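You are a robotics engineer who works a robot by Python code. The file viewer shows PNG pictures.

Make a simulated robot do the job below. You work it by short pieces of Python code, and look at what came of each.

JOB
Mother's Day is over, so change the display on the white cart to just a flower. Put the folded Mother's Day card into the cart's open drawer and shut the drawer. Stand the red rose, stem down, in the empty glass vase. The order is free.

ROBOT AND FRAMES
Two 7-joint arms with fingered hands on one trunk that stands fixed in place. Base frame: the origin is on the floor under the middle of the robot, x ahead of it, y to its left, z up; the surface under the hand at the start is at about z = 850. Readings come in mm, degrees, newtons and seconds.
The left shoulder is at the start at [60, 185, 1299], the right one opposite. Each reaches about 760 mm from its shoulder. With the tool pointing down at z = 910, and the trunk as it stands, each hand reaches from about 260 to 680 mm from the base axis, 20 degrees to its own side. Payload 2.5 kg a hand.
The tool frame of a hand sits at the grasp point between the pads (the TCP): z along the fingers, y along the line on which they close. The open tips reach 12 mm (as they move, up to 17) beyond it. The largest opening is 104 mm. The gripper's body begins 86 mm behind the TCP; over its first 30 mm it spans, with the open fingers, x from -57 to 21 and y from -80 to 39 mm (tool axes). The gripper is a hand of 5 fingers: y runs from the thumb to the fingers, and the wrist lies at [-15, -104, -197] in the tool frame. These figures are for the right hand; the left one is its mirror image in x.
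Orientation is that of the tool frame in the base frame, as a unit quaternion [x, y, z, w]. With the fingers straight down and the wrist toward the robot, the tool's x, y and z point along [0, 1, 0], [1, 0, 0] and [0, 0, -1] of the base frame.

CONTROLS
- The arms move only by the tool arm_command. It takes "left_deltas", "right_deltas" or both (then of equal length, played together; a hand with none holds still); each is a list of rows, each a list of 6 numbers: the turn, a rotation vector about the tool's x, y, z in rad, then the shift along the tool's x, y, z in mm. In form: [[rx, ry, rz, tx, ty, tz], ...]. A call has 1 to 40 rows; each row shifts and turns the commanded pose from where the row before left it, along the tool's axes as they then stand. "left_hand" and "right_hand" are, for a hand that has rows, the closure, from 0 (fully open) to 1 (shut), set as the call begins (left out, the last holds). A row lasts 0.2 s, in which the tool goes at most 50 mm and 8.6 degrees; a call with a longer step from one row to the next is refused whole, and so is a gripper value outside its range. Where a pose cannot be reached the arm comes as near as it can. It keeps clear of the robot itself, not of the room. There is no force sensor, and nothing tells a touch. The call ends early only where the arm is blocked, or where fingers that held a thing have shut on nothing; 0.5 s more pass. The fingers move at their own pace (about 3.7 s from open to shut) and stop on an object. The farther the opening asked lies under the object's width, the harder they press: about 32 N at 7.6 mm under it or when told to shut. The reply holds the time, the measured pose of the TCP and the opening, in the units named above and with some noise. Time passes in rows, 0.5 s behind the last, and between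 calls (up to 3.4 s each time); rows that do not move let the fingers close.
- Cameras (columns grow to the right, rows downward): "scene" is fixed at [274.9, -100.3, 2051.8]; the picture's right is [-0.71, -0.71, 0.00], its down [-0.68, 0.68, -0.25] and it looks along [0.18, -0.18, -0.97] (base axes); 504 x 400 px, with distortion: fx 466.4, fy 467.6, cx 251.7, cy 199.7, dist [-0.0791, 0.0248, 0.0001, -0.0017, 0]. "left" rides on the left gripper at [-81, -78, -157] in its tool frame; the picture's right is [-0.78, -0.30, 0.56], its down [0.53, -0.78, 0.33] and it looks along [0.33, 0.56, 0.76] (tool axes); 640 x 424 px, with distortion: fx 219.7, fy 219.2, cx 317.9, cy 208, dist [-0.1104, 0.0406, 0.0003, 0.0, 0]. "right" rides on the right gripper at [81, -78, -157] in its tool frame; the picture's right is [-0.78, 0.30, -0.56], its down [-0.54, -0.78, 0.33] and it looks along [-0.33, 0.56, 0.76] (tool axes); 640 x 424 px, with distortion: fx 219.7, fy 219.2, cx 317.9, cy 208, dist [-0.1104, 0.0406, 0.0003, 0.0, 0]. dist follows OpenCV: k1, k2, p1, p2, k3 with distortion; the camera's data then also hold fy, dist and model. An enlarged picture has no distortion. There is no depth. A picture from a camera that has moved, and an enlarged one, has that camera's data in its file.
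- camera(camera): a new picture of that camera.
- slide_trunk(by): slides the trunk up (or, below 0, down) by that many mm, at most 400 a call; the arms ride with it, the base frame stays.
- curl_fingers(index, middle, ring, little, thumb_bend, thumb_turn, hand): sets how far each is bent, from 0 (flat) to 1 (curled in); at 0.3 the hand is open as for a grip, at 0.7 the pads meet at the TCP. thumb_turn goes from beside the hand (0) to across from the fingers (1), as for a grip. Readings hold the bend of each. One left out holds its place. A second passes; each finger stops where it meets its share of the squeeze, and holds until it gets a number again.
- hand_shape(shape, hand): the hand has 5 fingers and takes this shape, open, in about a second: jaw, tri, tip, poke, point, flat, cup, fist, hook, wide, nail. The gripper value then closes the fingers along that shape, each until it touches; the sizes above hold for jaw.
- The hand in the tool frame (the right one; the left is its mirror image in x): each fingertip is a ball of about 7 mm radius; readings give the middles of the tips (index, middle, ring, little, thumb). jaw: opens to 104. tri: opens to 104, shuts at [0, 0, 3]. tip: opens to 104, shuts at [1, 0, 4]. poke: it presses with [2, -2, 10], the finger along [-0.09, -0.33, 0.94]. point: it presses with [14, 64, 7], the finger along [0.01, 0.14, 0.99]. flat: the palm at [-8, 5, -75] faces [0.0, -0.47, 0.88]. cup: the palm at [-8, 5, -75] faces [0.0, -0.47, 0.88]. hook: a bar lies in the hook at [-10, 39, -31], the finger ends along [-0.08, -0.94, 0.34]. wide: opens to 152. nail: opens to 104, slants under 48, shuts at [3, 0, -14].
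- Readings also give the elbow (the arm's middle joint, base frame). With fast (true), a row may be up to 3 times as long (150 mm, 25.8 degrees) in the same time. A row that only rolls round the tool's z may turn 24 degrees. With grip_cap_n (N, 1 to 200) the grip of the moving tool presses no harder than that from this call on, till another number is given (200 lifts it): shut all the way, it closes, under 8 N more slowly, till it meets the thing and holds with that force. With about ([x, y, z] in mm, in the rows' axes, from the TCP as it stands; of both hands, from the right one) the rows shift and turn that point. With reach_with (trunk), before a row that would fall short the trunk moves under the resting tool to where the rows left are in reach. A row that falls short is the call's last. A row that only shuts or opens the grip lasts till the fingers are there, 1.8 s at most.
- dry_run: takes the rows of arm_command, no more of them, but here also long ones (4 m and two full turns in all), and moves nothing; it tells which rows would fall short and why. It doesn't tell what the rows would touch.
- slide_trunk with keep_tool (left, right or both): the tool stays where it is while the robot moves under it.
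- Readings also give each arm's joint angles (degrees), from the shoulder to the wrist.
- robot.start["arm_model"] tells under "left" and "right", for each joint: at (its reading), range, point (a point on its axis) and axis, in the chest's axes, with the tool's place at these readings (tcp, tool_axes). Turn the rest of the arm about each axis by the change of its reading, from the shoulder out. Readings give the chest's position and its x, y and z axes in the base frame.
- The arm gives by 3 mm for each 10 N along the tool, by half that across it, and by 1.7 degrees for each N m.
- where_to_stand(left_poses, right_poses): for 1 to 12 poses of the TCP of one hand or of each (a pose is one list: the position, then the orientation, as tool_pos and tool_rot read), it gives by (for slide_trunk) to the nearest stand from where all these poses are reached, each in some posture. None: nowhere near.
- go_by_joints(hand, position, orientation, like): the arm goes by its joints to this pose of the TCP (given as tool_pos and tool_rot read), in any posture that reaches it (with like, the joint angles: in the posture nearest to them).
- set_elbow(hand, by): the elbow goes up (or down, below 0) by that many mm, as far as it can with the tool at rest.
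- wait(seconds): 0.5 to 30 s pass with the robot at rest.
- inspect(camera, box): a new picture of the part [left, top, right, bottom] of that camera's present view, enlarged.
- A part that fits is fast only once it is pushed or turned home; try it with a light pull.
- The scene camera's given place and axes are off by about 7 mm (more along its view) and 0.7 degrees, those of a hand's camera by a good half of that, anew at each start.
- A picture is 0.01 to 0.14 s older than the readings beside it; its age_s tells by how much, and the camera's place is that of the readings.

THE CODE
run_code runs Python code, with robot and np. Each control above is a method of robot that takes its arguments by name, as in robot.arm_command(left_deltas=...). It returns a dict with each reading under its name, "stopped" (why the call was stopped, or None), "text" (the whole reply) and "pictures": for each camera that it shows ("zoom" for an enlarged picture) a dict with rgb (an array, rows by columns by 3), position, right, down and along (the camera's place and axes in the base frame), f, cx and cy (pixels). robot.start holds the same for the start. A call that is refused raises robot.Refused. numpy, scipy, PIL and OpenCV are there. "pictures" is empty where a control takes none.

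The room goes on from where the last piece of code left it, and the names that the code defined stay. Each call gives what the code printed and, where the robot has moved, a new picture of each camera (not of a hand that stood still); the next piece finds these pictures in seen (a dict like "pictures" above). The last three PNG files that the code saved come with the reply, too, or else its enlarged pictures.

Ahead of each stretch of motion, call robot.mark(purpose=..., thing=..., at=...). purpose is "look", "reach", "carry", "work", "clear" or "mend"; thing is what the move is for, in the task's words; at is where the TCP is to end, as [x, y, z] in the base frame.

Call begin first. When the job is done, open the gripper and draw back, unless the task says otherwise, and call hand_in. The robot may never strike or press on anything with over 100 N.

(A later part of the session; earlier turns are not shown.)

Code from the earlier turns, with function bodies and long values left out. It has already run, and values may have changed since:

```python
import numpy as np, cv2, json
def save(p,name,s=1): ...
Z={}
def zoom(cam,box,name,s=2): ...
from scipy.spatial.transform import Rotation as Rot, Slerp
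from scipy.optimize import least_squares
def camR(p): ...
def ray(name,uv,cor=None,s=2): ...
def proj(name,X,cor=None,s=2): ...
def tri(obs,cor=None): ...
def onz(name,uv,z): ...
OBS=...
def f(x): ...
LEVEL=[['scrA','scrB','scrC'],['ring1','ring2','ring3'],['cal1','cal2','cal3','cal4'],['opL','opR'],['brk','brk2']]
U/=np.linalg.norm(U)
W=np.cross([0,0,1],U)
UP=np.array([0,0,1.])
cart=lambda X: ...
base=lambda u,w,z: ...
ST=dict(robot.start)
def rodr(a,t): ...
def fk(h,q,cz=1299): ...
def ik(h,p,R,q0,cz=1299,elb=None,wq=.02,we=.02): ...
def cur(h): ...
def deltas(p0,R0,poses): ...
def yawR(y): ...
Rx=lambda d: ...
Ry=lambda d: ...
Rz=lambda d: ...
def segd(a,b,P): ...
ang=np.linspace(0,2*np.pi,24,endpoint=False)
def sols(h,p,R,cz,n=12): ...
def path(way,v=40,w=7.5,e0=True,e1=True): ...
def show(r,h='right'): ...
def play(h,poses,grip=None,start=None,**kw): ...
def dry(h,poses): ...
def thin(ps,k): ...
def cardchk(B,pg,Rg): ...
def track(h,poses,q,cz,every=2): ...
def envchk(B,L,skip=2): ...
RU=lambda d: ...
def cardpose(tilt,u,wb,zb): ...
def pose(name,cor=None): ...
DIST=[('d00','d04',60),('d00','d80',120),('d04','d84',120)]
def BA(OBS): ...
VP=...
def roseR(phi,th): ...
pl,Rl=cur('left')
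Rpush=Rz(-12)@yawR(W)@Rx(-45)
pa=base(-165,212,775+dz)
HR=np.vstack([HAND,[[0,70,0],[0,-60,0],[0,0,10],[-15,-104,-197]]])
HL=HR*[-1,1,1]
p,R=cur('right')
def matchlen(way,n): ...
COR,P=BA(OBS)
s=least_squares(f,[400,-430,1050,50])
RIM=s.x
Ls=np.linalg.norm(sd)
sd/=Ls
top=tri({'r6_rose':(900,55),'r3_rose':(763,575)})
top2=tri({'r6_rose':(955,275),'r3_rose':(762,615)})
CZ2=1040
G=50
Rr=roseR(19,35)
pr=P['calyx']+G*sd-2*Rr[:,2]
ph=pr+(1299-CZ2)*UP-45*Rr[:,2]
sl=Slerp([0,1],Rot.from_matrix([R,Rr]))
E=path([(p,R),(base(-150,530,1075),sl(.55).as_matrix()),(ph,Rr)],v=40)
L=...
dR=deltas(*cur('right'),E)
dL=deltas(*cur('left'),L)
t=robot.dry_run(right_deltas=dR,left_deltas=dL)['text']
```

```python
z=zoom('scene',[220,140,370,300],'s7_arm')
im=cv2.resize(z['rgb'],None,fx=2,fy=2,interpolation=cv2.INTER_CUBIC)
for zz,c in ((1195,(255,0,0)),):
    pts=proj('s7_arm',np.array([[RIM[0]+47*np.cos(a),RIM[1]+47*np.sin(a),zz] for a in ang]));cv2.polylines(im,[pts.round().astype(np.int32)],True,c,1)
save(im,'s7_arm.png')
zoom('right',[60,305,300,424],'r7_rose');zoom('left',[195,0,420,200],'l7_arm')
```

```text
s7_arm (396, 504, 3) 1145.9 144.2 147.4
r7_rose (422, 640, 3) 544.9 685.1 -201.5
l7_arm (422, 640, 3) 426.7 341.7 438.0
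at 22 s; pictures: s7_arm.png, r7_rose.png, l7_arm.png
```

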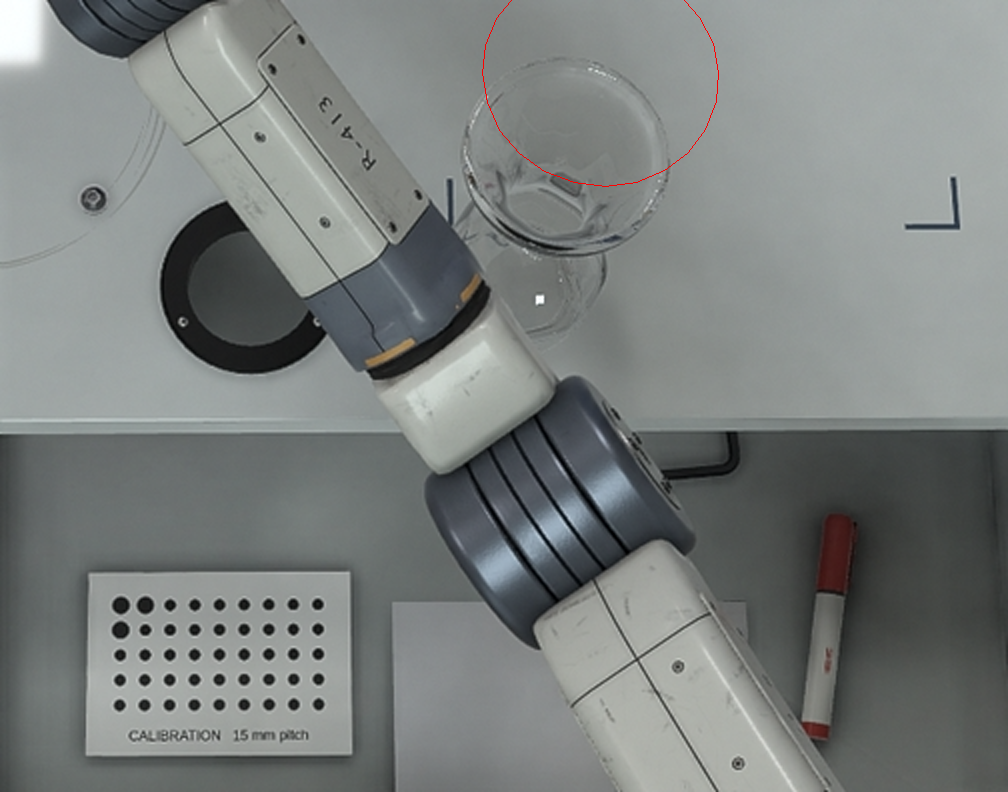

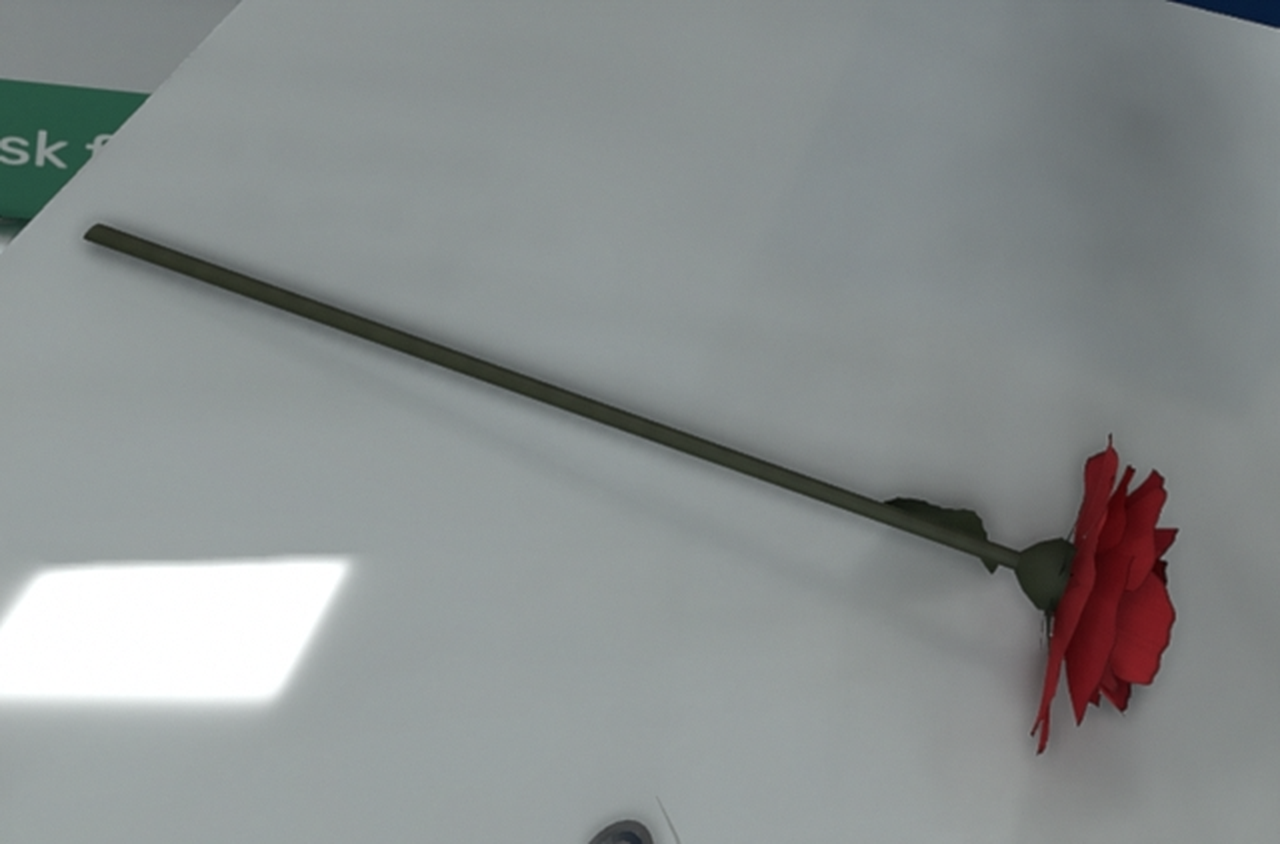

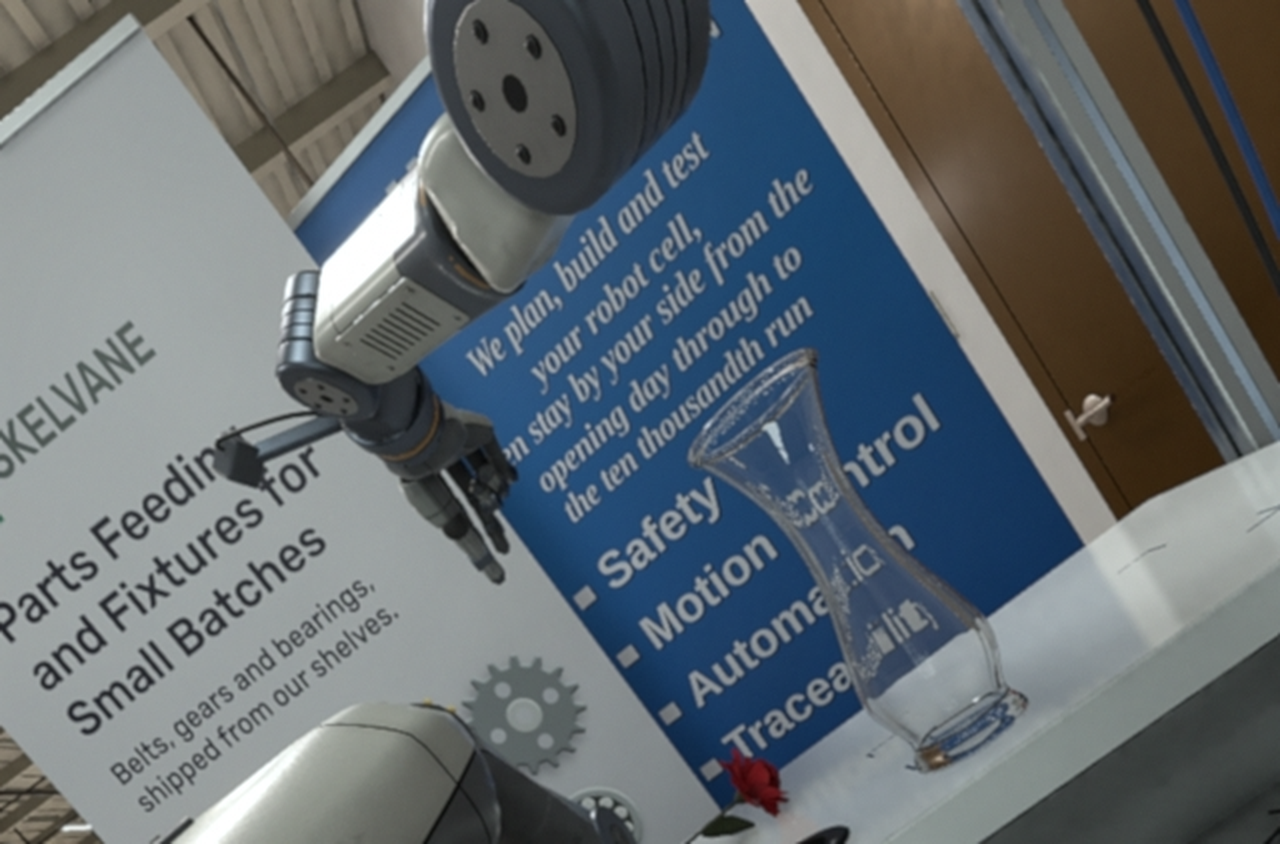

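```python
print('front right end',cart(onz('s4_card',(979,562),812)),cart(onz('s4_card',(982,599),812)))
r=robot.slide_trunk(by=-139);show(r,'left');show(r)
pl,Rl=cur('left');print([cart(pl+Rl@t) for t in ST['left_fingertips']],cart(pl))
lead=max((Rl@t)@W for t in ST['left_fingertips'])+7;print(lead)
pb=pl+(497-lead-pl@W)*W
L2=path([(pl,Rl),(pb,Rl)],v=25);dry('left',L2)
```

```text
front right end [337.8 265.5 812. ] [337.5 248.6 812. ]
stopped None | t 24.1 chest [0.0, -0.6, 1161.1]
  tool_pos [264.6, -33.8, 776.1]
  tool_rot [0.886, 0.262, 0.107, 0.367]
  width 7.2
  bend [0.66, 0.67, 0.67, 0.67, 0.68, 1.0]
  fingertips [[-5.8, 11.0, 4.3], [11.0, 11.3, 4.1], [26.9, 11.8, -0.5], [41.6, 14.0, -12.2], [0.2, -11.1, 2.9]]
  joint angles [9.8, 48.0, -79.9, 110.3, -113.1, -23.7, 137.4]
  elbow [98.3, 371.3, 969.1]
stopped None | t 24.1 chest [0.0, -0.6, 1161.1]
  tool_pos [693.1, -427.3, 1036.3]
  tool_rot [0.899, 0.302, 0.185, 0.258]
  width 27.2
  bend [0.59, 0.59, 0.95, 0.96, 0.6, 1.0]
  fingertips [[9.4, 20.2, 4.1], [-8.7, 21.1, 4.1], [-24.8, -6.5, -55.9], [-36.8, -7.9, -62.6], [-0.5, -23.1, 3.0]]
  joint angles [60.2, 19.3, -9.8, 53.0, -30.5, -56.7, 58.5]
  elbow [291.8, -270.6, 1050.1]
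[array([-155.5,  220.2,  780.8]), array([-171.9,  223.8,  781.2]), array([-188.1,  224.3,  784.7]), array([-203.9,  220.8,  794.5]), array([-164.8,  205.2,  766.2])] [-163.4  210.8  776.1]
20.447618537874565
every row is in reach
left fingertips at the last pose, as now bent (base frame): [[454.0, -234.0, 782.0], [469.0, -225.0, 782.0], [481.0, -214.0, 786.0], [490.0, -200.0, 795.0], [450.0, -217.0, 766.0]]
at 24 s; pictures: scene, right, left
```

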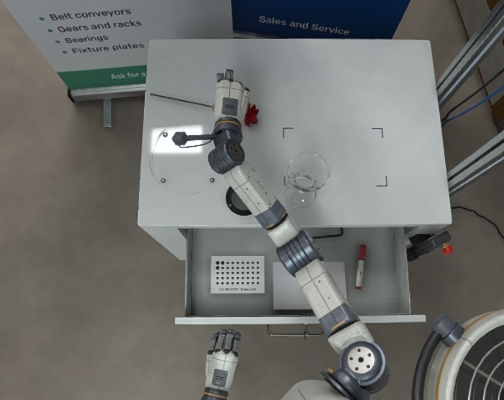

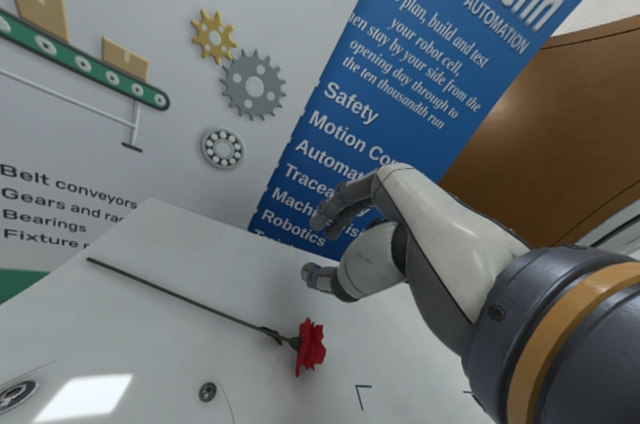

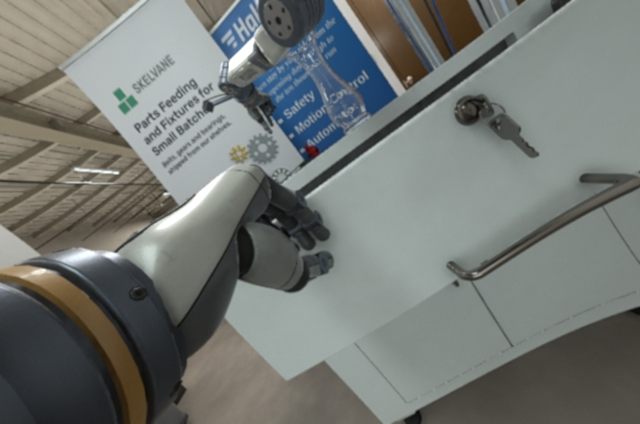

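```python
pb=pl+(498-lead-pl@W)*W
robot.mark(purpose='work',thing="the cart's drawer",at=pb.round(1).tolist())
D=(pb-pl)@W
st=np.array([8,10,13,18,24,27,27,27,27,25,21,16,11,7,4,2.]);st*=D/st.sum()
r=play('left',[(pl+d*W,Rl) for d in np.cumsum(st)])
a,b=cur('left');print([cart(a+b@t) for t in ST['left_fingertips']],cart(a),cart(pb))
zoom('left',[260,0,640,300],'l8');zoom('scene',[130,190,300,290],'s8');zoom('scene',[380,205,460,265],'s8b')
```

```text
stopped None | t 27.8 chest [-0.9, 0.2, 1160.6]
  tool_pos [454.0, -220.0, 778.6]
  tool_rot [0.885, 0.262, 0.109, 0.37]
  width 7.1
  bend [0.66, 0.69, 0.68, 0.67, 0.67, 1.0]
  fingertips [[-5.8, 11.0, 4.3], [11.6, 8.9, 3.5], [26.7, 10.6, -0.4], [41.6, 14.0, -12.2], [0.2, -11.1, 2.9]]
  joint angles [40.9, 1.7, -87.3, 58.4, -106.7, -17.1, 154.3]
  elbow [234.8, 173.1, 956.3]
["left joints allow a turn about the tool's z of: [20.0, -20.0]"]
[array([-158. ,  485.8,  783.4]), array([-175.4,  487.4,  782.5]), array([-190.5,  489. ,  786.4]), array([-206.4,  486.2,  797.1]), array([-167.3,  470.9,  768.7])] [-165.9  476.4  778.6] [-163.4  477.6  776.1]
l8 (422, 640, 3) 287.7 142.7 295.1
s8 (396, 504, 3) 1374.8 360.9 78.3
s8b (396, 504, 3) 2828.8 -784.1 -19.5
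at 28 s; pictures: scene, left, l8.png, s8.png, s8b.png
```

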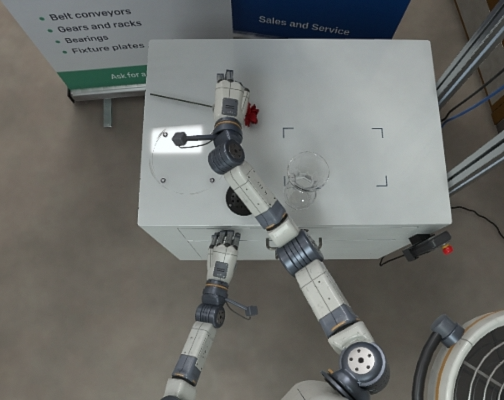

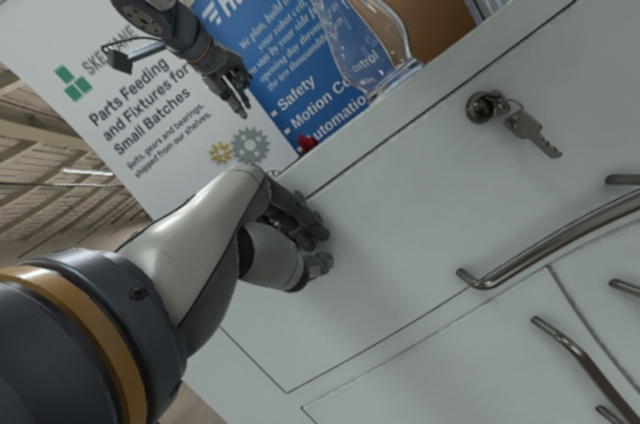

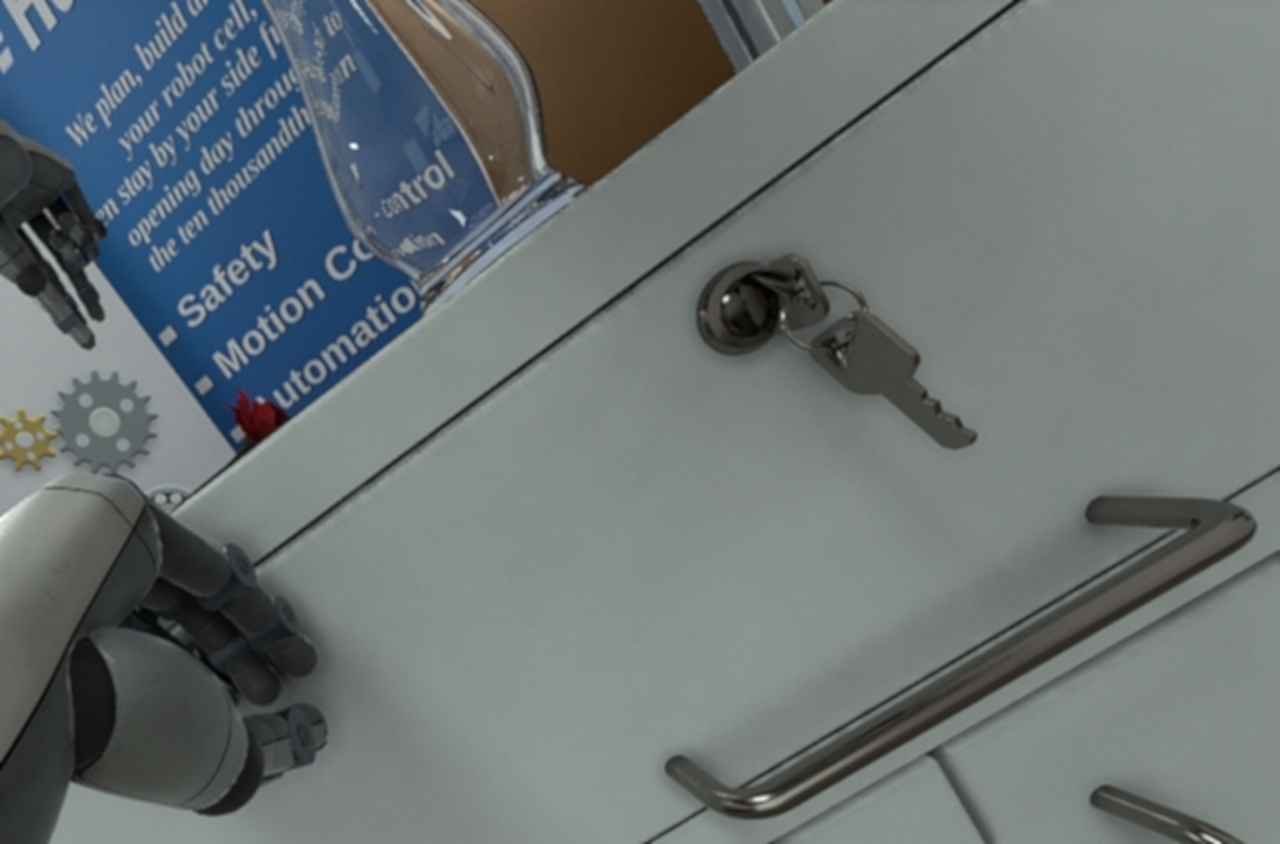

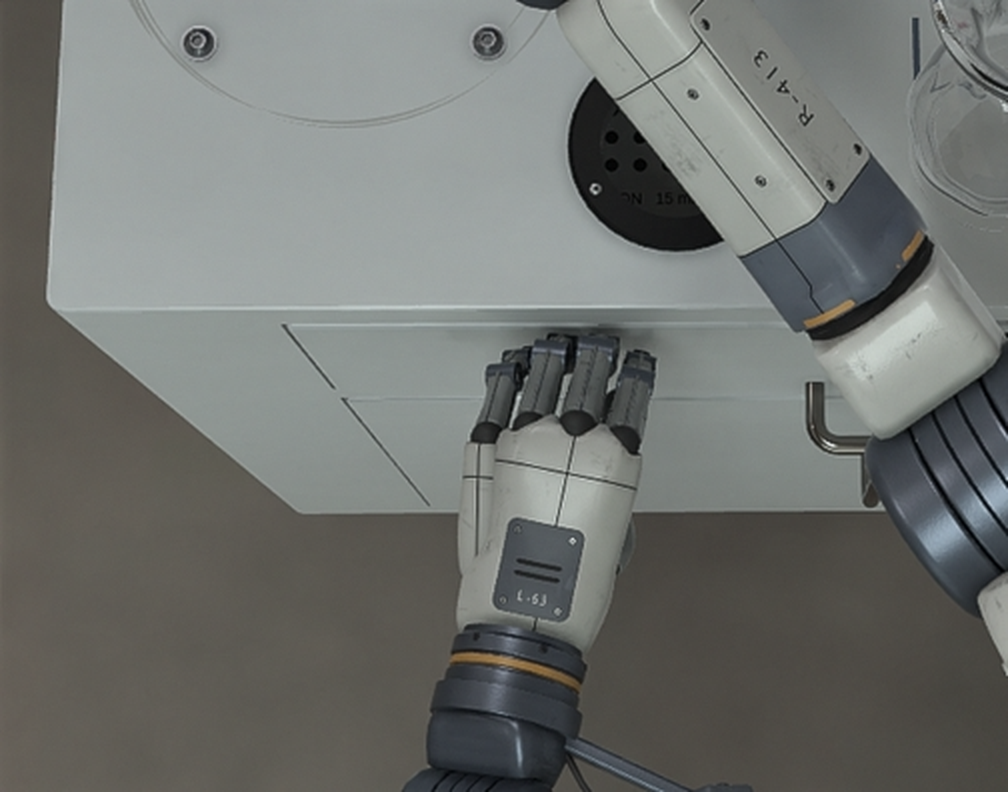

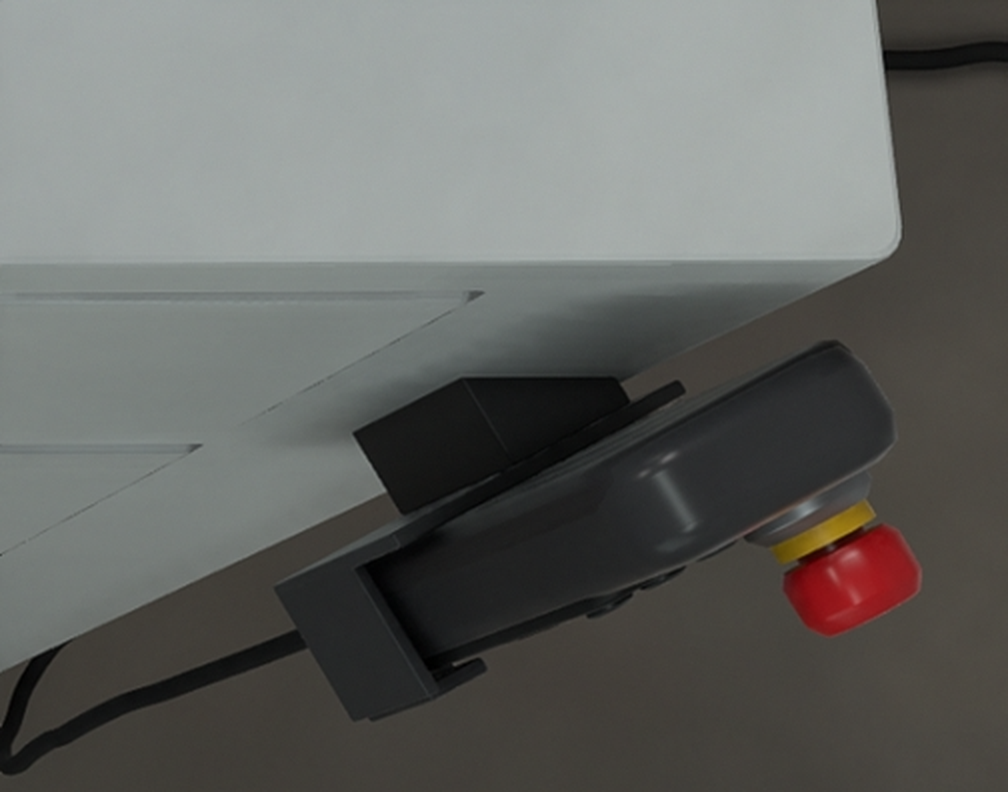

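```python
pl,Rl=cur('left');prest=base(-260,235,790)
robot.mark(purpose='clear',thing="the cart's drawer",at=prest.round(1).tolist())
r=play('left',path([(pl,Rl),(pl-50*W-5*U,Rl),(prest,Rl)],v=42),grip=0.0)
zoom('right',[70,235,390,420],'r8_rose');zoom('right',[285,165,425,315],'r8_f');zoom('right',[185,295,385,420],'r8_b')
```

```text
stopped None | t 30.1 chest [-0.5, 0.1, 1160.2]
  tool_pos [350.5, 14.8, 790.9]
  tool_rot [0.886, 0.261, 0.106, 0.369]
  width 101.4
  bend [0.31, 0.3, 0.3, 0.31, 0.29, 0.97]
  fingertips [[-6.6, 57.6, 2.7], [11.1, 58.7, 4.2], [28.6, 59.9, -0.1], [43.1, 57.3, -18.9], [-0.2, -60.3, 1.3]]
  joint angles [33.9, 53.4, -92.8, 103.7, -118.1, -27.6, 161.3]
  elbow [157.3, 390.0, 1012.8]
["left joints allow a turn about the tool's z of: [90.0, -200.0]"]
r8_rose (422, 640, 3) 407.0 495.8 -26.9
r8_f (422, 640, 3) 591.4 214.4 119.5
r8_b (422, 640, 3) 651.5 425.1 -260.6
at 30 s; pictures: scene, left, r8_rose.png, r8_f.png, r8_b.png
```

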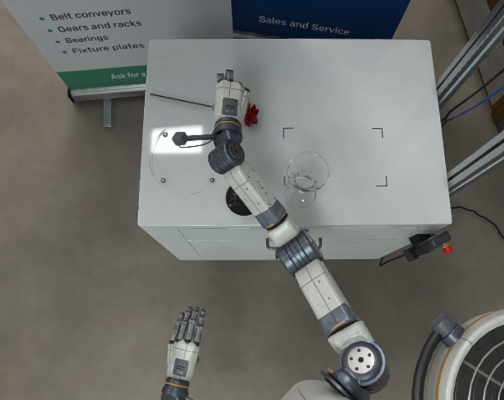

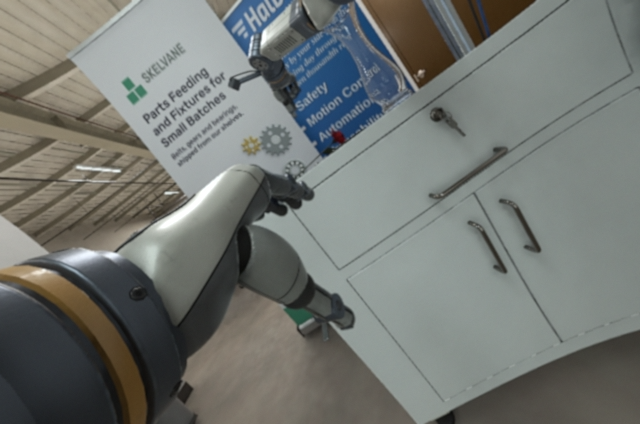

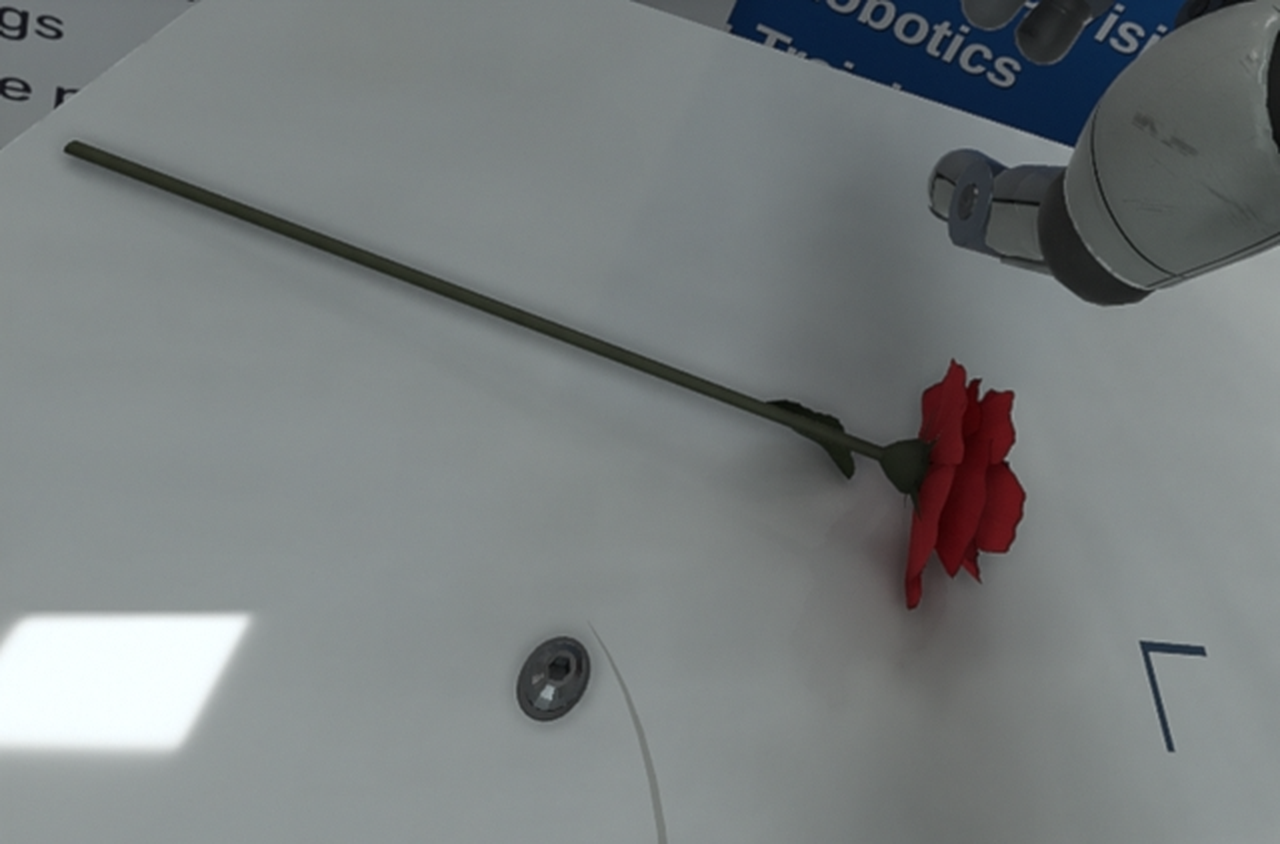

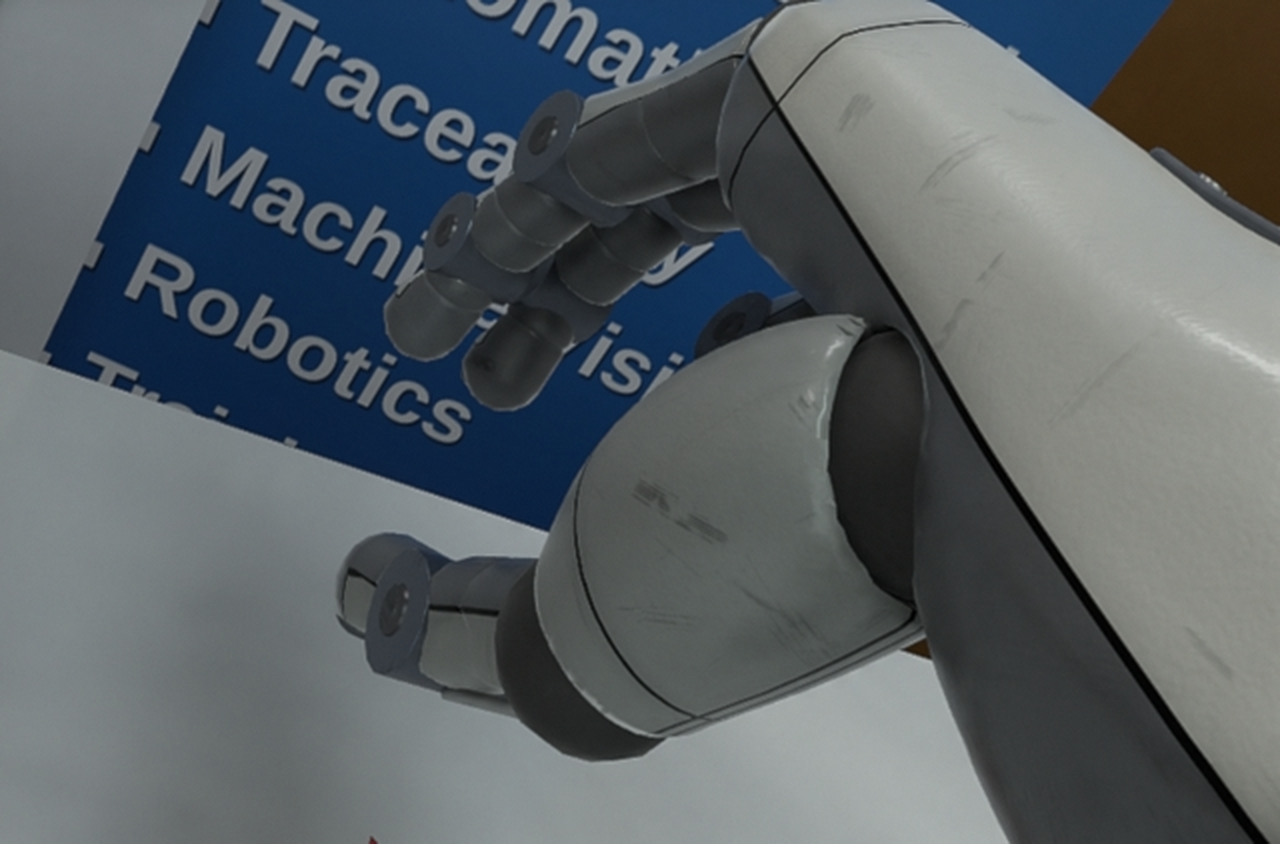

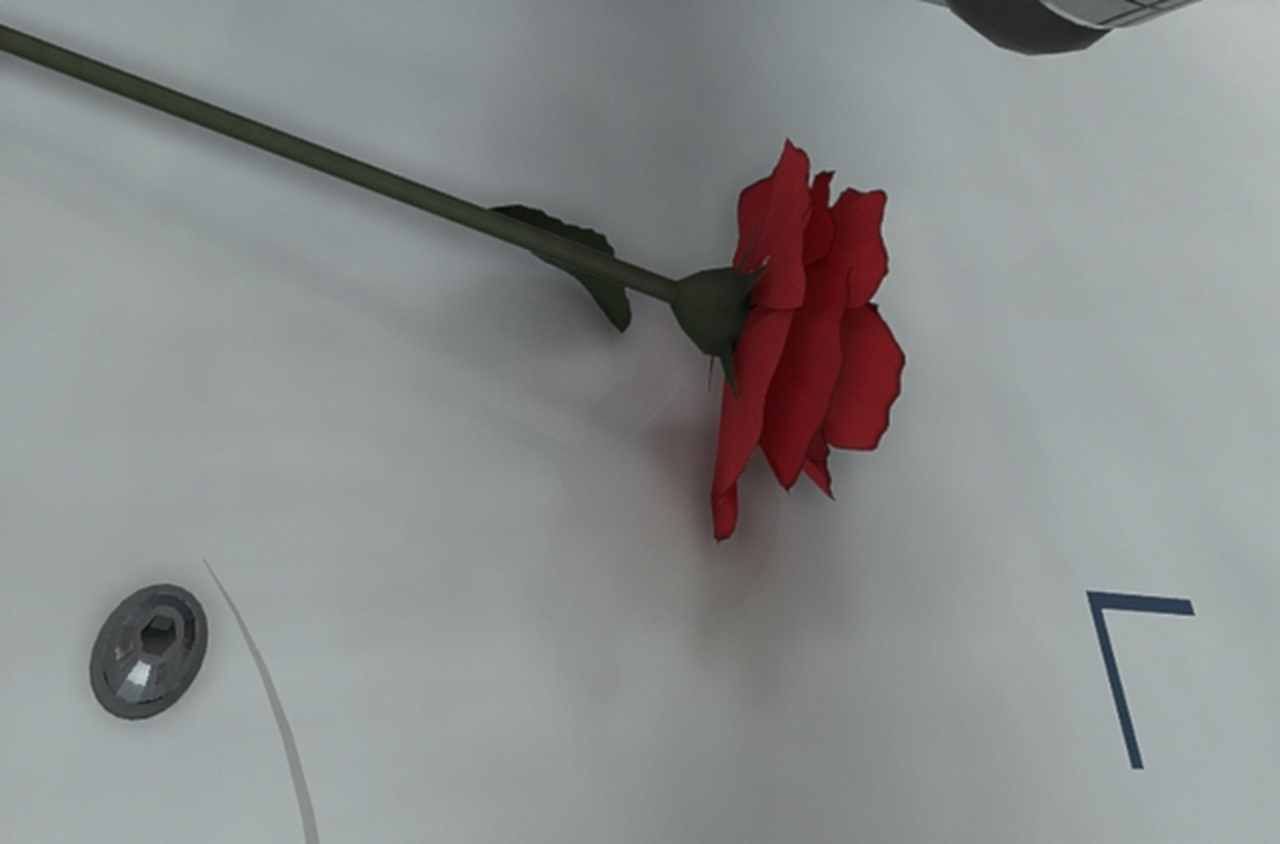

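```python
OBS['stemend'].update({'r7_rose':(92,231),'r8_rose':(69,146)});OBS['calyx'].update({'r7_rose':(1021,562),'r8_b':(676,292)})
OBS['scrB']['r8_b']=(159,634);OBS['brk']['r8_b']=(1087,591)
p,R=cur('right')
FIX=[('r8_f',p+R@np.array(ST['right_fingertips'][i]),np.array(uv),sg) for i,uv,sg in ((0,(424,320),4),(1,(501,372),4),(4,(385,582),8))]
print([proj(n,X) for n,X,uv,sg in FIX],R.T@(Z['r8_f']['position']-p))
def BA(OBS):
    keys=list(OBS); X0=np.array([tri(OBS[k])[0] for k in keys])
    cn=['s','r','l']+sorted({'_'+n.split('_')[0] for o in OBS.values() for n in o if n[0]!='s'});nc=6*len(cn)
    def f(x):
        cor=dict(zip(cn,x[:nc].reshape(-1,6)));X=x[nc:].reshape(-1,3);r=[];D=dict(zip(keys,X))
        for k,P in zip(keys,X):
            for n,uv in OBS[k].items(): r+=list((proj(n,P,cor)-uv)/np.hypot(1.0,2*Z[n]['f']*0.0004))
        for n,Xf,uv,sg in FIX: r+=list((proj(n,Xf,cor)-uv)/sg)
        for k,c in cor.items():
            if k=='s': r+=list(c[:3]/np.radians(.4))+list(c[3:]/np.array([4,4,7]))
            elif k in 'rl': r+=list(c[:3]/np.radians(.25))+list(c[3:]/np.array([2.3,2.3,4]))
            else: r+=list(c[:3]/np.radians(.12))+list(c[3:]/.9)
        for g in LEVEL:
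            zz=np.array([D[k][2] for k in g]); r+=list((zz-zz.mean())/.5)
        for a,b,d in DIST: r.append((np.linalg.norm(D[a]-D[b])-d)/.5)
        r.append((D['brk'][2]-850)/5)
        return np.array(r)
    s=least_squares(f,np.r_[np.concatenate([COR.get(k,np.zeros(6)) for k in cn]),X0.ravel()],x_scale='jac',loss='soft_l1',f_scale=2,max_nfev=25)
    return dict(zip(cn,s.x[:nc].reshape(-1,6))),dict(zip(keys,s.x[nc:].reshape(-1,3)))
COR,P=BA(OBS)
for k,c in COR.items(): print(k,np.round(np.degrees(c[:3]),2).tolist(),c[3:])
for k in ('stemend','calyx','brk','scrB'): print(k,P[k],tri(OBS[k])[1])
print([proj(n,X)-uv for n,X,uv,sg in FIX])
s=least_squares(f,[400,-430,1050,50]);RIM=s.x;print('rim',RIM)
sd=P['stemend']-P['calyx'];Ls=np.linalg.norm(sd);sd/=Ls
Rr=roseR(19,35);pr=P['calyx']+G*sd-2*Rr[:,2];print(Ls,pr)
ax=np.cross(sd,-UP);Rv=Rot.from_rotvec(ax/np.linalg.norm(ax)*np.arccos(-sd[2])).as_matrix()@Rr
cz=1160;off=(cz-CZ2)*UP
for rel in (-160,-100,-40,40):
  for yw in (0,15,30):
    Ri=Rz(yw)@Rv;pi=np.r_[RIM[:2],cz+rel]
    T=path([(pr+off,Rr),(pi,Ri)],v=45)
    t=robot.dry_run(right_deltas=deltas(*cur('right'),[(pr+off,Rr)]+T))['text'].split('\n')[0];print(rel,yw,len(T),t[:200])
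```

```text
[array([413.1, 310.1]), array([494.8, 358.8]), array([381.5, 570.6])] [  80.   -79.5 -157.2]
s [-0.19, 0.19, 0.26] [ 0.6  2.2 -3.6]
r [0.23, 0.03, 0.11] [-3.4  1.7  0.1]
l [-0.15, 0.05, -0.06] [ 0.3  0.1 -0.7]
_l [-0.03, 0.01, -0.01] [ 0.  0. -0.]
_r [0.1, -0.03, -0.03] [ 0.   0.1 -0.2]
_r2 [-0.11, 0.05, -0.03] [0.3 1.  0.8]
_r3 [-0.01, -0.01, 0.01] [-0.1 -0.5 -0.3]
_r4 [-0.0, 0.01, -0.01] [ 0.1  0.2 -0.2]
_r6 [0.04, -0.02, 0.07] [ 0.1  0.2 -0.6]
_r7 [0.03, -0.04, -0.01] [-0.6  0.1  0.4]
_r8 [0.01, 0.05, 0.02] [-0.3 -0.7  0. ]
stemend [ 906.5 -334.1  856.4] [0.5 0.7 0.1 0.2 0.7 0.2 0.2]
calyx [ 672.3 -467.4  881.4] [0.2 0.9 0.2 0.5 0.2 0.2]
brk [ 569.1 -525.8  851. ] [0.3 0.4 0.5 0.1 0.2 0.5 0.2]
scrB [ 693.  -375.1  856.3] [0.4 0.1 0.3 0.1 0.1 0.1]
[array([-3.8, -0.3]), array([ 0.9, -3.7]), array([4.7, 0.4])]
rim [ 401.6 -407.5 1086.    46.3]
270.6023983042244 [ 714.6 -442.1  878.4]
-160 0 14 every row is in reach
-160 15 14 every row is in reach
-160 30 15 every row is in reach
-100 0 14 every row is in reach
-100 15 14 every row is in reach
-100 30 15 every row is in reach
-40 0 14 every row is in reach
-40 15 14 every row is in reach
-40 30 15 every row is in reach
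40 0 14 every row is in reach
40 15 14 every row is in reach
40 30 15 every row is in reach
at 30 s; pictures: scene
```

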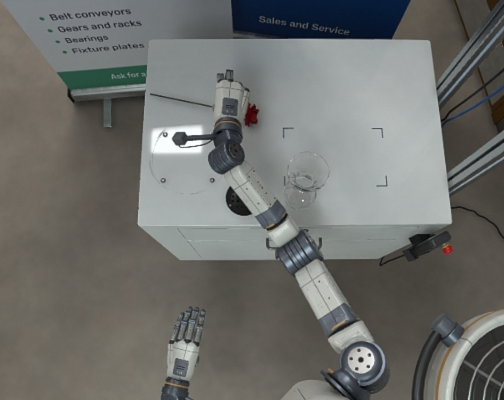

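```python
def ontool(n,uv,x):
    o,d=ray(n,uv);o=(o-p)@R;d=d@R;return o+d*(x-o[0])/d[0]
for nm,uv,x in (('IP',(394,604),8),('IPout',(385,673),5),('MCPout',(595,760),0),('MCPout2',(510,710),0),('meta',(800,700),0),('base',(918,645),0),('idxDIP',(447,230),16),('idxPIP',(543,134),16)):
    t=ontool('r8_f',uv,x);print(nm,t,(pr+Rr@t)[2].round(1))
robot.mark(purpose='reach',thing='red rose',at=pr.round(1).tolist())
r=robot.curl_fingers(ring=0.2,little=0.2,hand='right');show(r)
r=robot.slide_trunk(by=CZ2-ST['chest position'][2]);show(r)
pts=fk('right',ST['right_joint angles'],ST['chest position'][2])[2];print(segd(pts[3],pts[5],VP))
```

```text
IP [  8.  -32.5 -16.3] 874.3
IPout [  5.  -40.5 -14.3] 867.7
MCPout [  0.  -49.9 -53.5] 892.8
MCPout2 [  0.  -44.1 -36.7] 882.6
meta [  0.  -44.7 -79.3] 916.5
base [  0.  -40.5 -91.1] 928.3
idxDIP [16.  30.1 -7.9] 904.8
idxPIP [ 16.   40.1 -29.4] 927.7
stopped None | t 31.4 chest [-0.5, 0.1, 1160.2]
  tool_pos [693.9, -428.0, 1036.3]
  tool_rot [0.899, 0.302, 0.185, 0.258]
  width 30.1
  bend [0.59, 0.59, 0.89, 0.91, 0.6, 1.0]
  fingertips [[9.4, 20.2, 4.1], [-8.7, 21.1, 4.1], [-26.4, -6.3, -46.6], [-37.6, -8.0, -54.2], [-0.5, -23.1, 3.0]]
  joint angles [60.1, 19.3, -9.8, 52.9, -30.5, -56.7, 58.5]
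  elbow [291.8, -270.6, 1050.1]
stopped None | t 33.4 chest [0.4, -0.2, 1039.5]
  tool_pos [692.6, -427.3, 917.0]
  tool_rot [0.899, 0.302, 0.185, 0.258]
  width 30.1
  bend [0.59, 0.59, 0.78, 0.81, 0.6, 1.0]
  fingertips [[9.4, 20.2, 4.1], [-8.7, 21.1, 4.1], [-27.3, 5.6, -27.2], [-37.9, 0.2, -37.7], [-0.5, -23.1, 3.0]]
  joint angles [60.1, 19.1, -9.3, 53.2, -30.7, -56.8, 58.1]
  elbow [292.6, -269.8, 927.5]
92.30122558582799
at 33 s; pictures: scene, right, left
```

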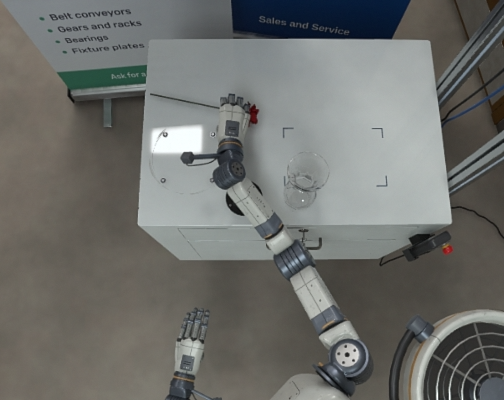

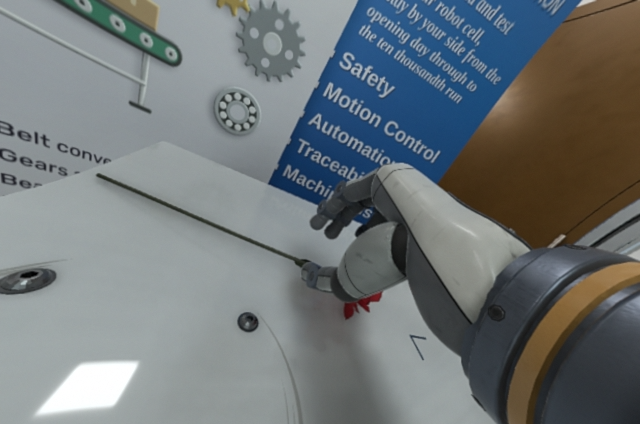

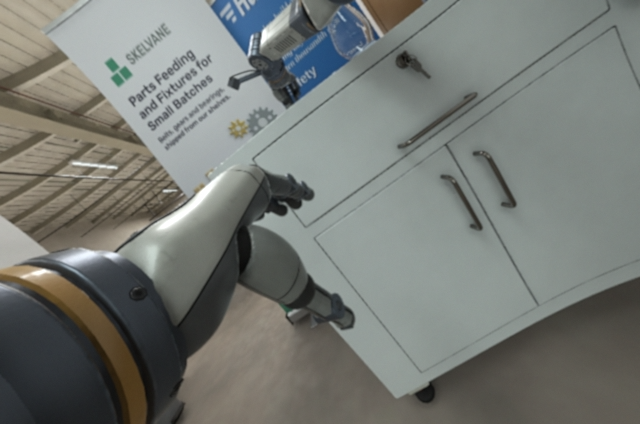

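```python
r=robot.camera(camera='right');print(r['text'])
zoom('right',[260,165,425,335],'r9_f');zoom('scene',[205,80,275,140],'s9');zoom('left',[262,60,330,120],'l9')
t=robot.dry_run(right_deltas=[[0]*6]);p,R=cur('right');print((np.array(t['right fingertips at the last pose, as now bent (base frame)'])-p)@R)
```

```text
taken
r9_f (422, 640, 3) 518.6 257.6 104.8
s9 (396, 504, 3) 3052.5 328.5 785.5
l9 (422, 640, 3) 1396.5 466.8 993.3
[[  8.5  20.7   5.6]
 [-10.1  21.    5.4]
 [-27.7   5.9 -25.6]
 [-38.5  -0.2 -36.2]
 [ -0.3 -23.4   4.3]]
at 33 s; pictures: scene, r9_f.png, s9.png, l9.png
```

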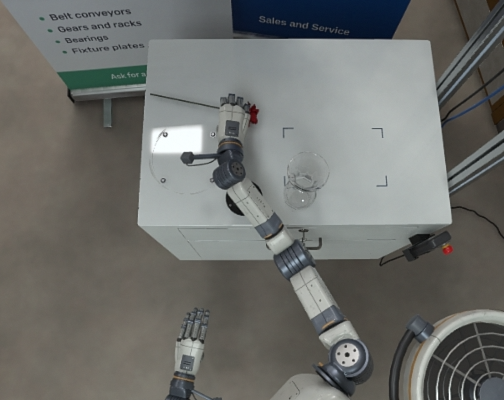

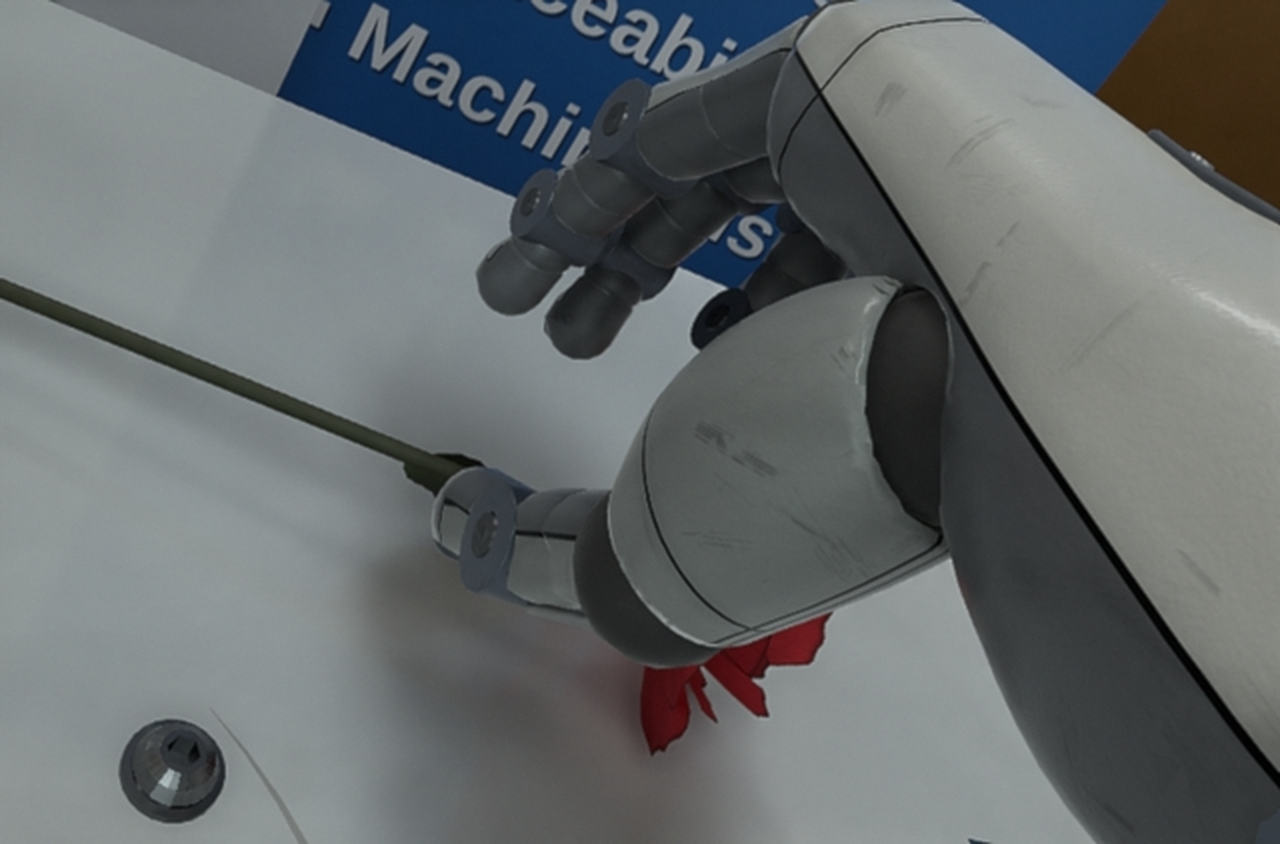

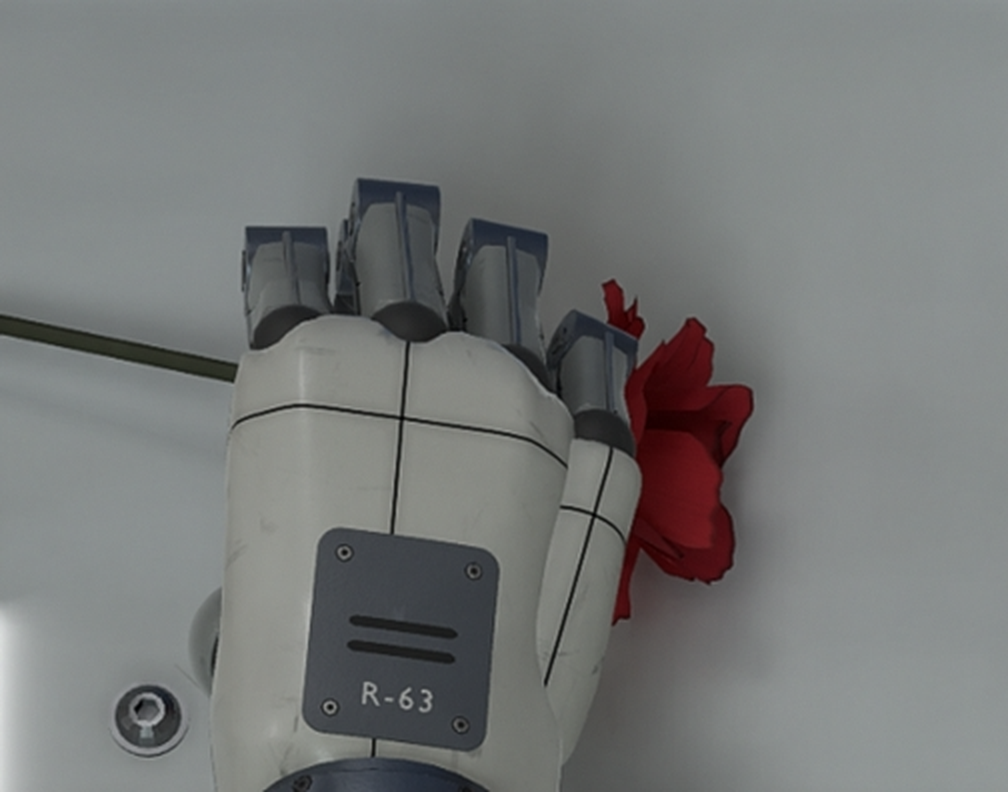

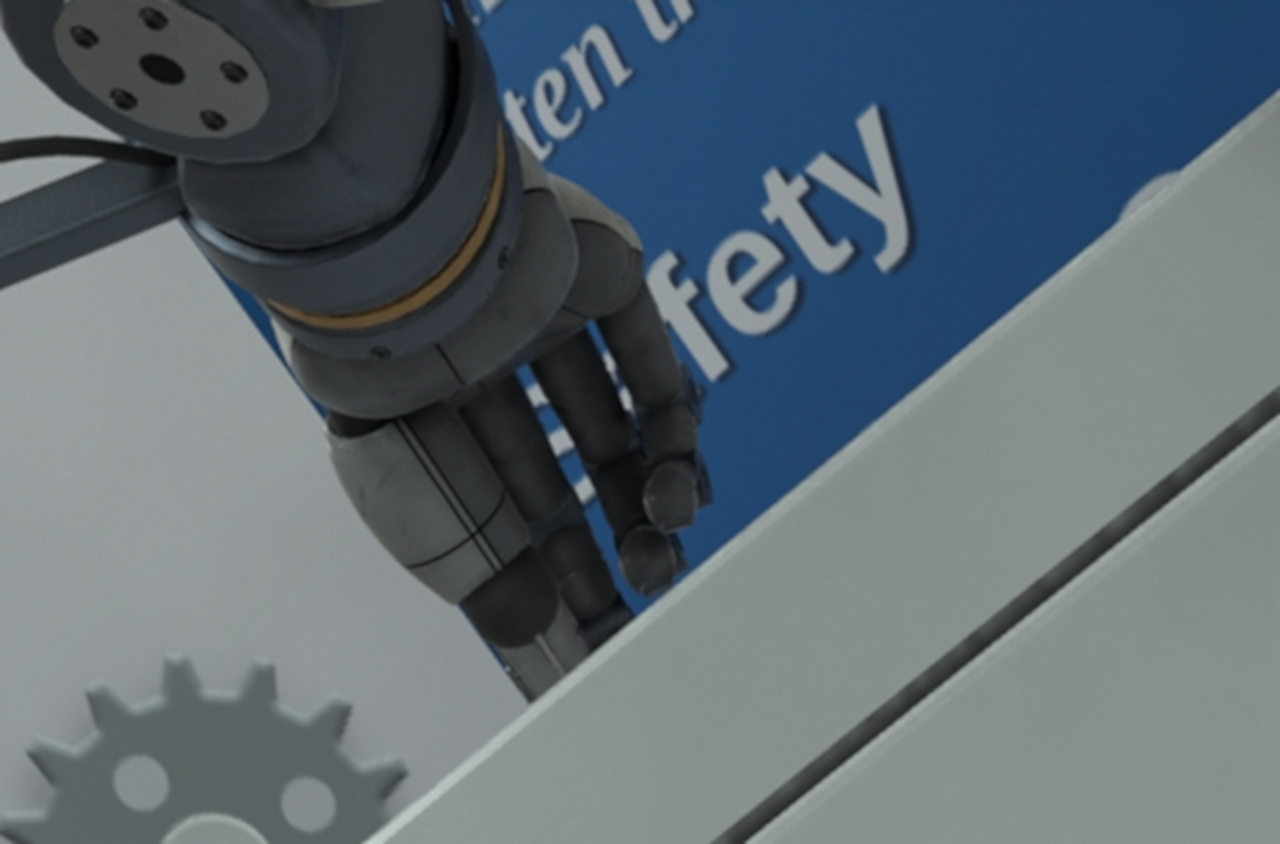

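```python
r=robot.wait(seconds=3.5);show(r)
zoom('right',[80,160,440,370],'r10');zoom('scene',[140,70,280,150],'s10')
```

```text
stopped None | t 36.9 chest [0.4, -0.2, 1039.5]
  tool_pos [692.8, -428.1, 915.5]
  tool_rot [0.899, 0.302, 0.185, 0.258]
  width 30.2
  bend [0.59, 0.59, 0.48, 0.6, 0.59, 1.0]
  fingertips [[9.4, 20.2, 4.1], [-8.7, 21.1, 4.1], [-27.9, 39.8, -9.6], [-39.6, 28.6, -22.2], [-0.5, -23.1, 3.0]]
  joint angles [60.1, 19.1, -9.3, 53.2, -30.7, -56.7, 58.2]
  elbow [292.6, -269.8, 927.5]
r10 (422, 640, 3) 362.1 423.8 110.4
s10 (396, 504, 3) 1665.0 402.0 519.4
at 37 s; pictures: scene, r10.png, s10.png
```

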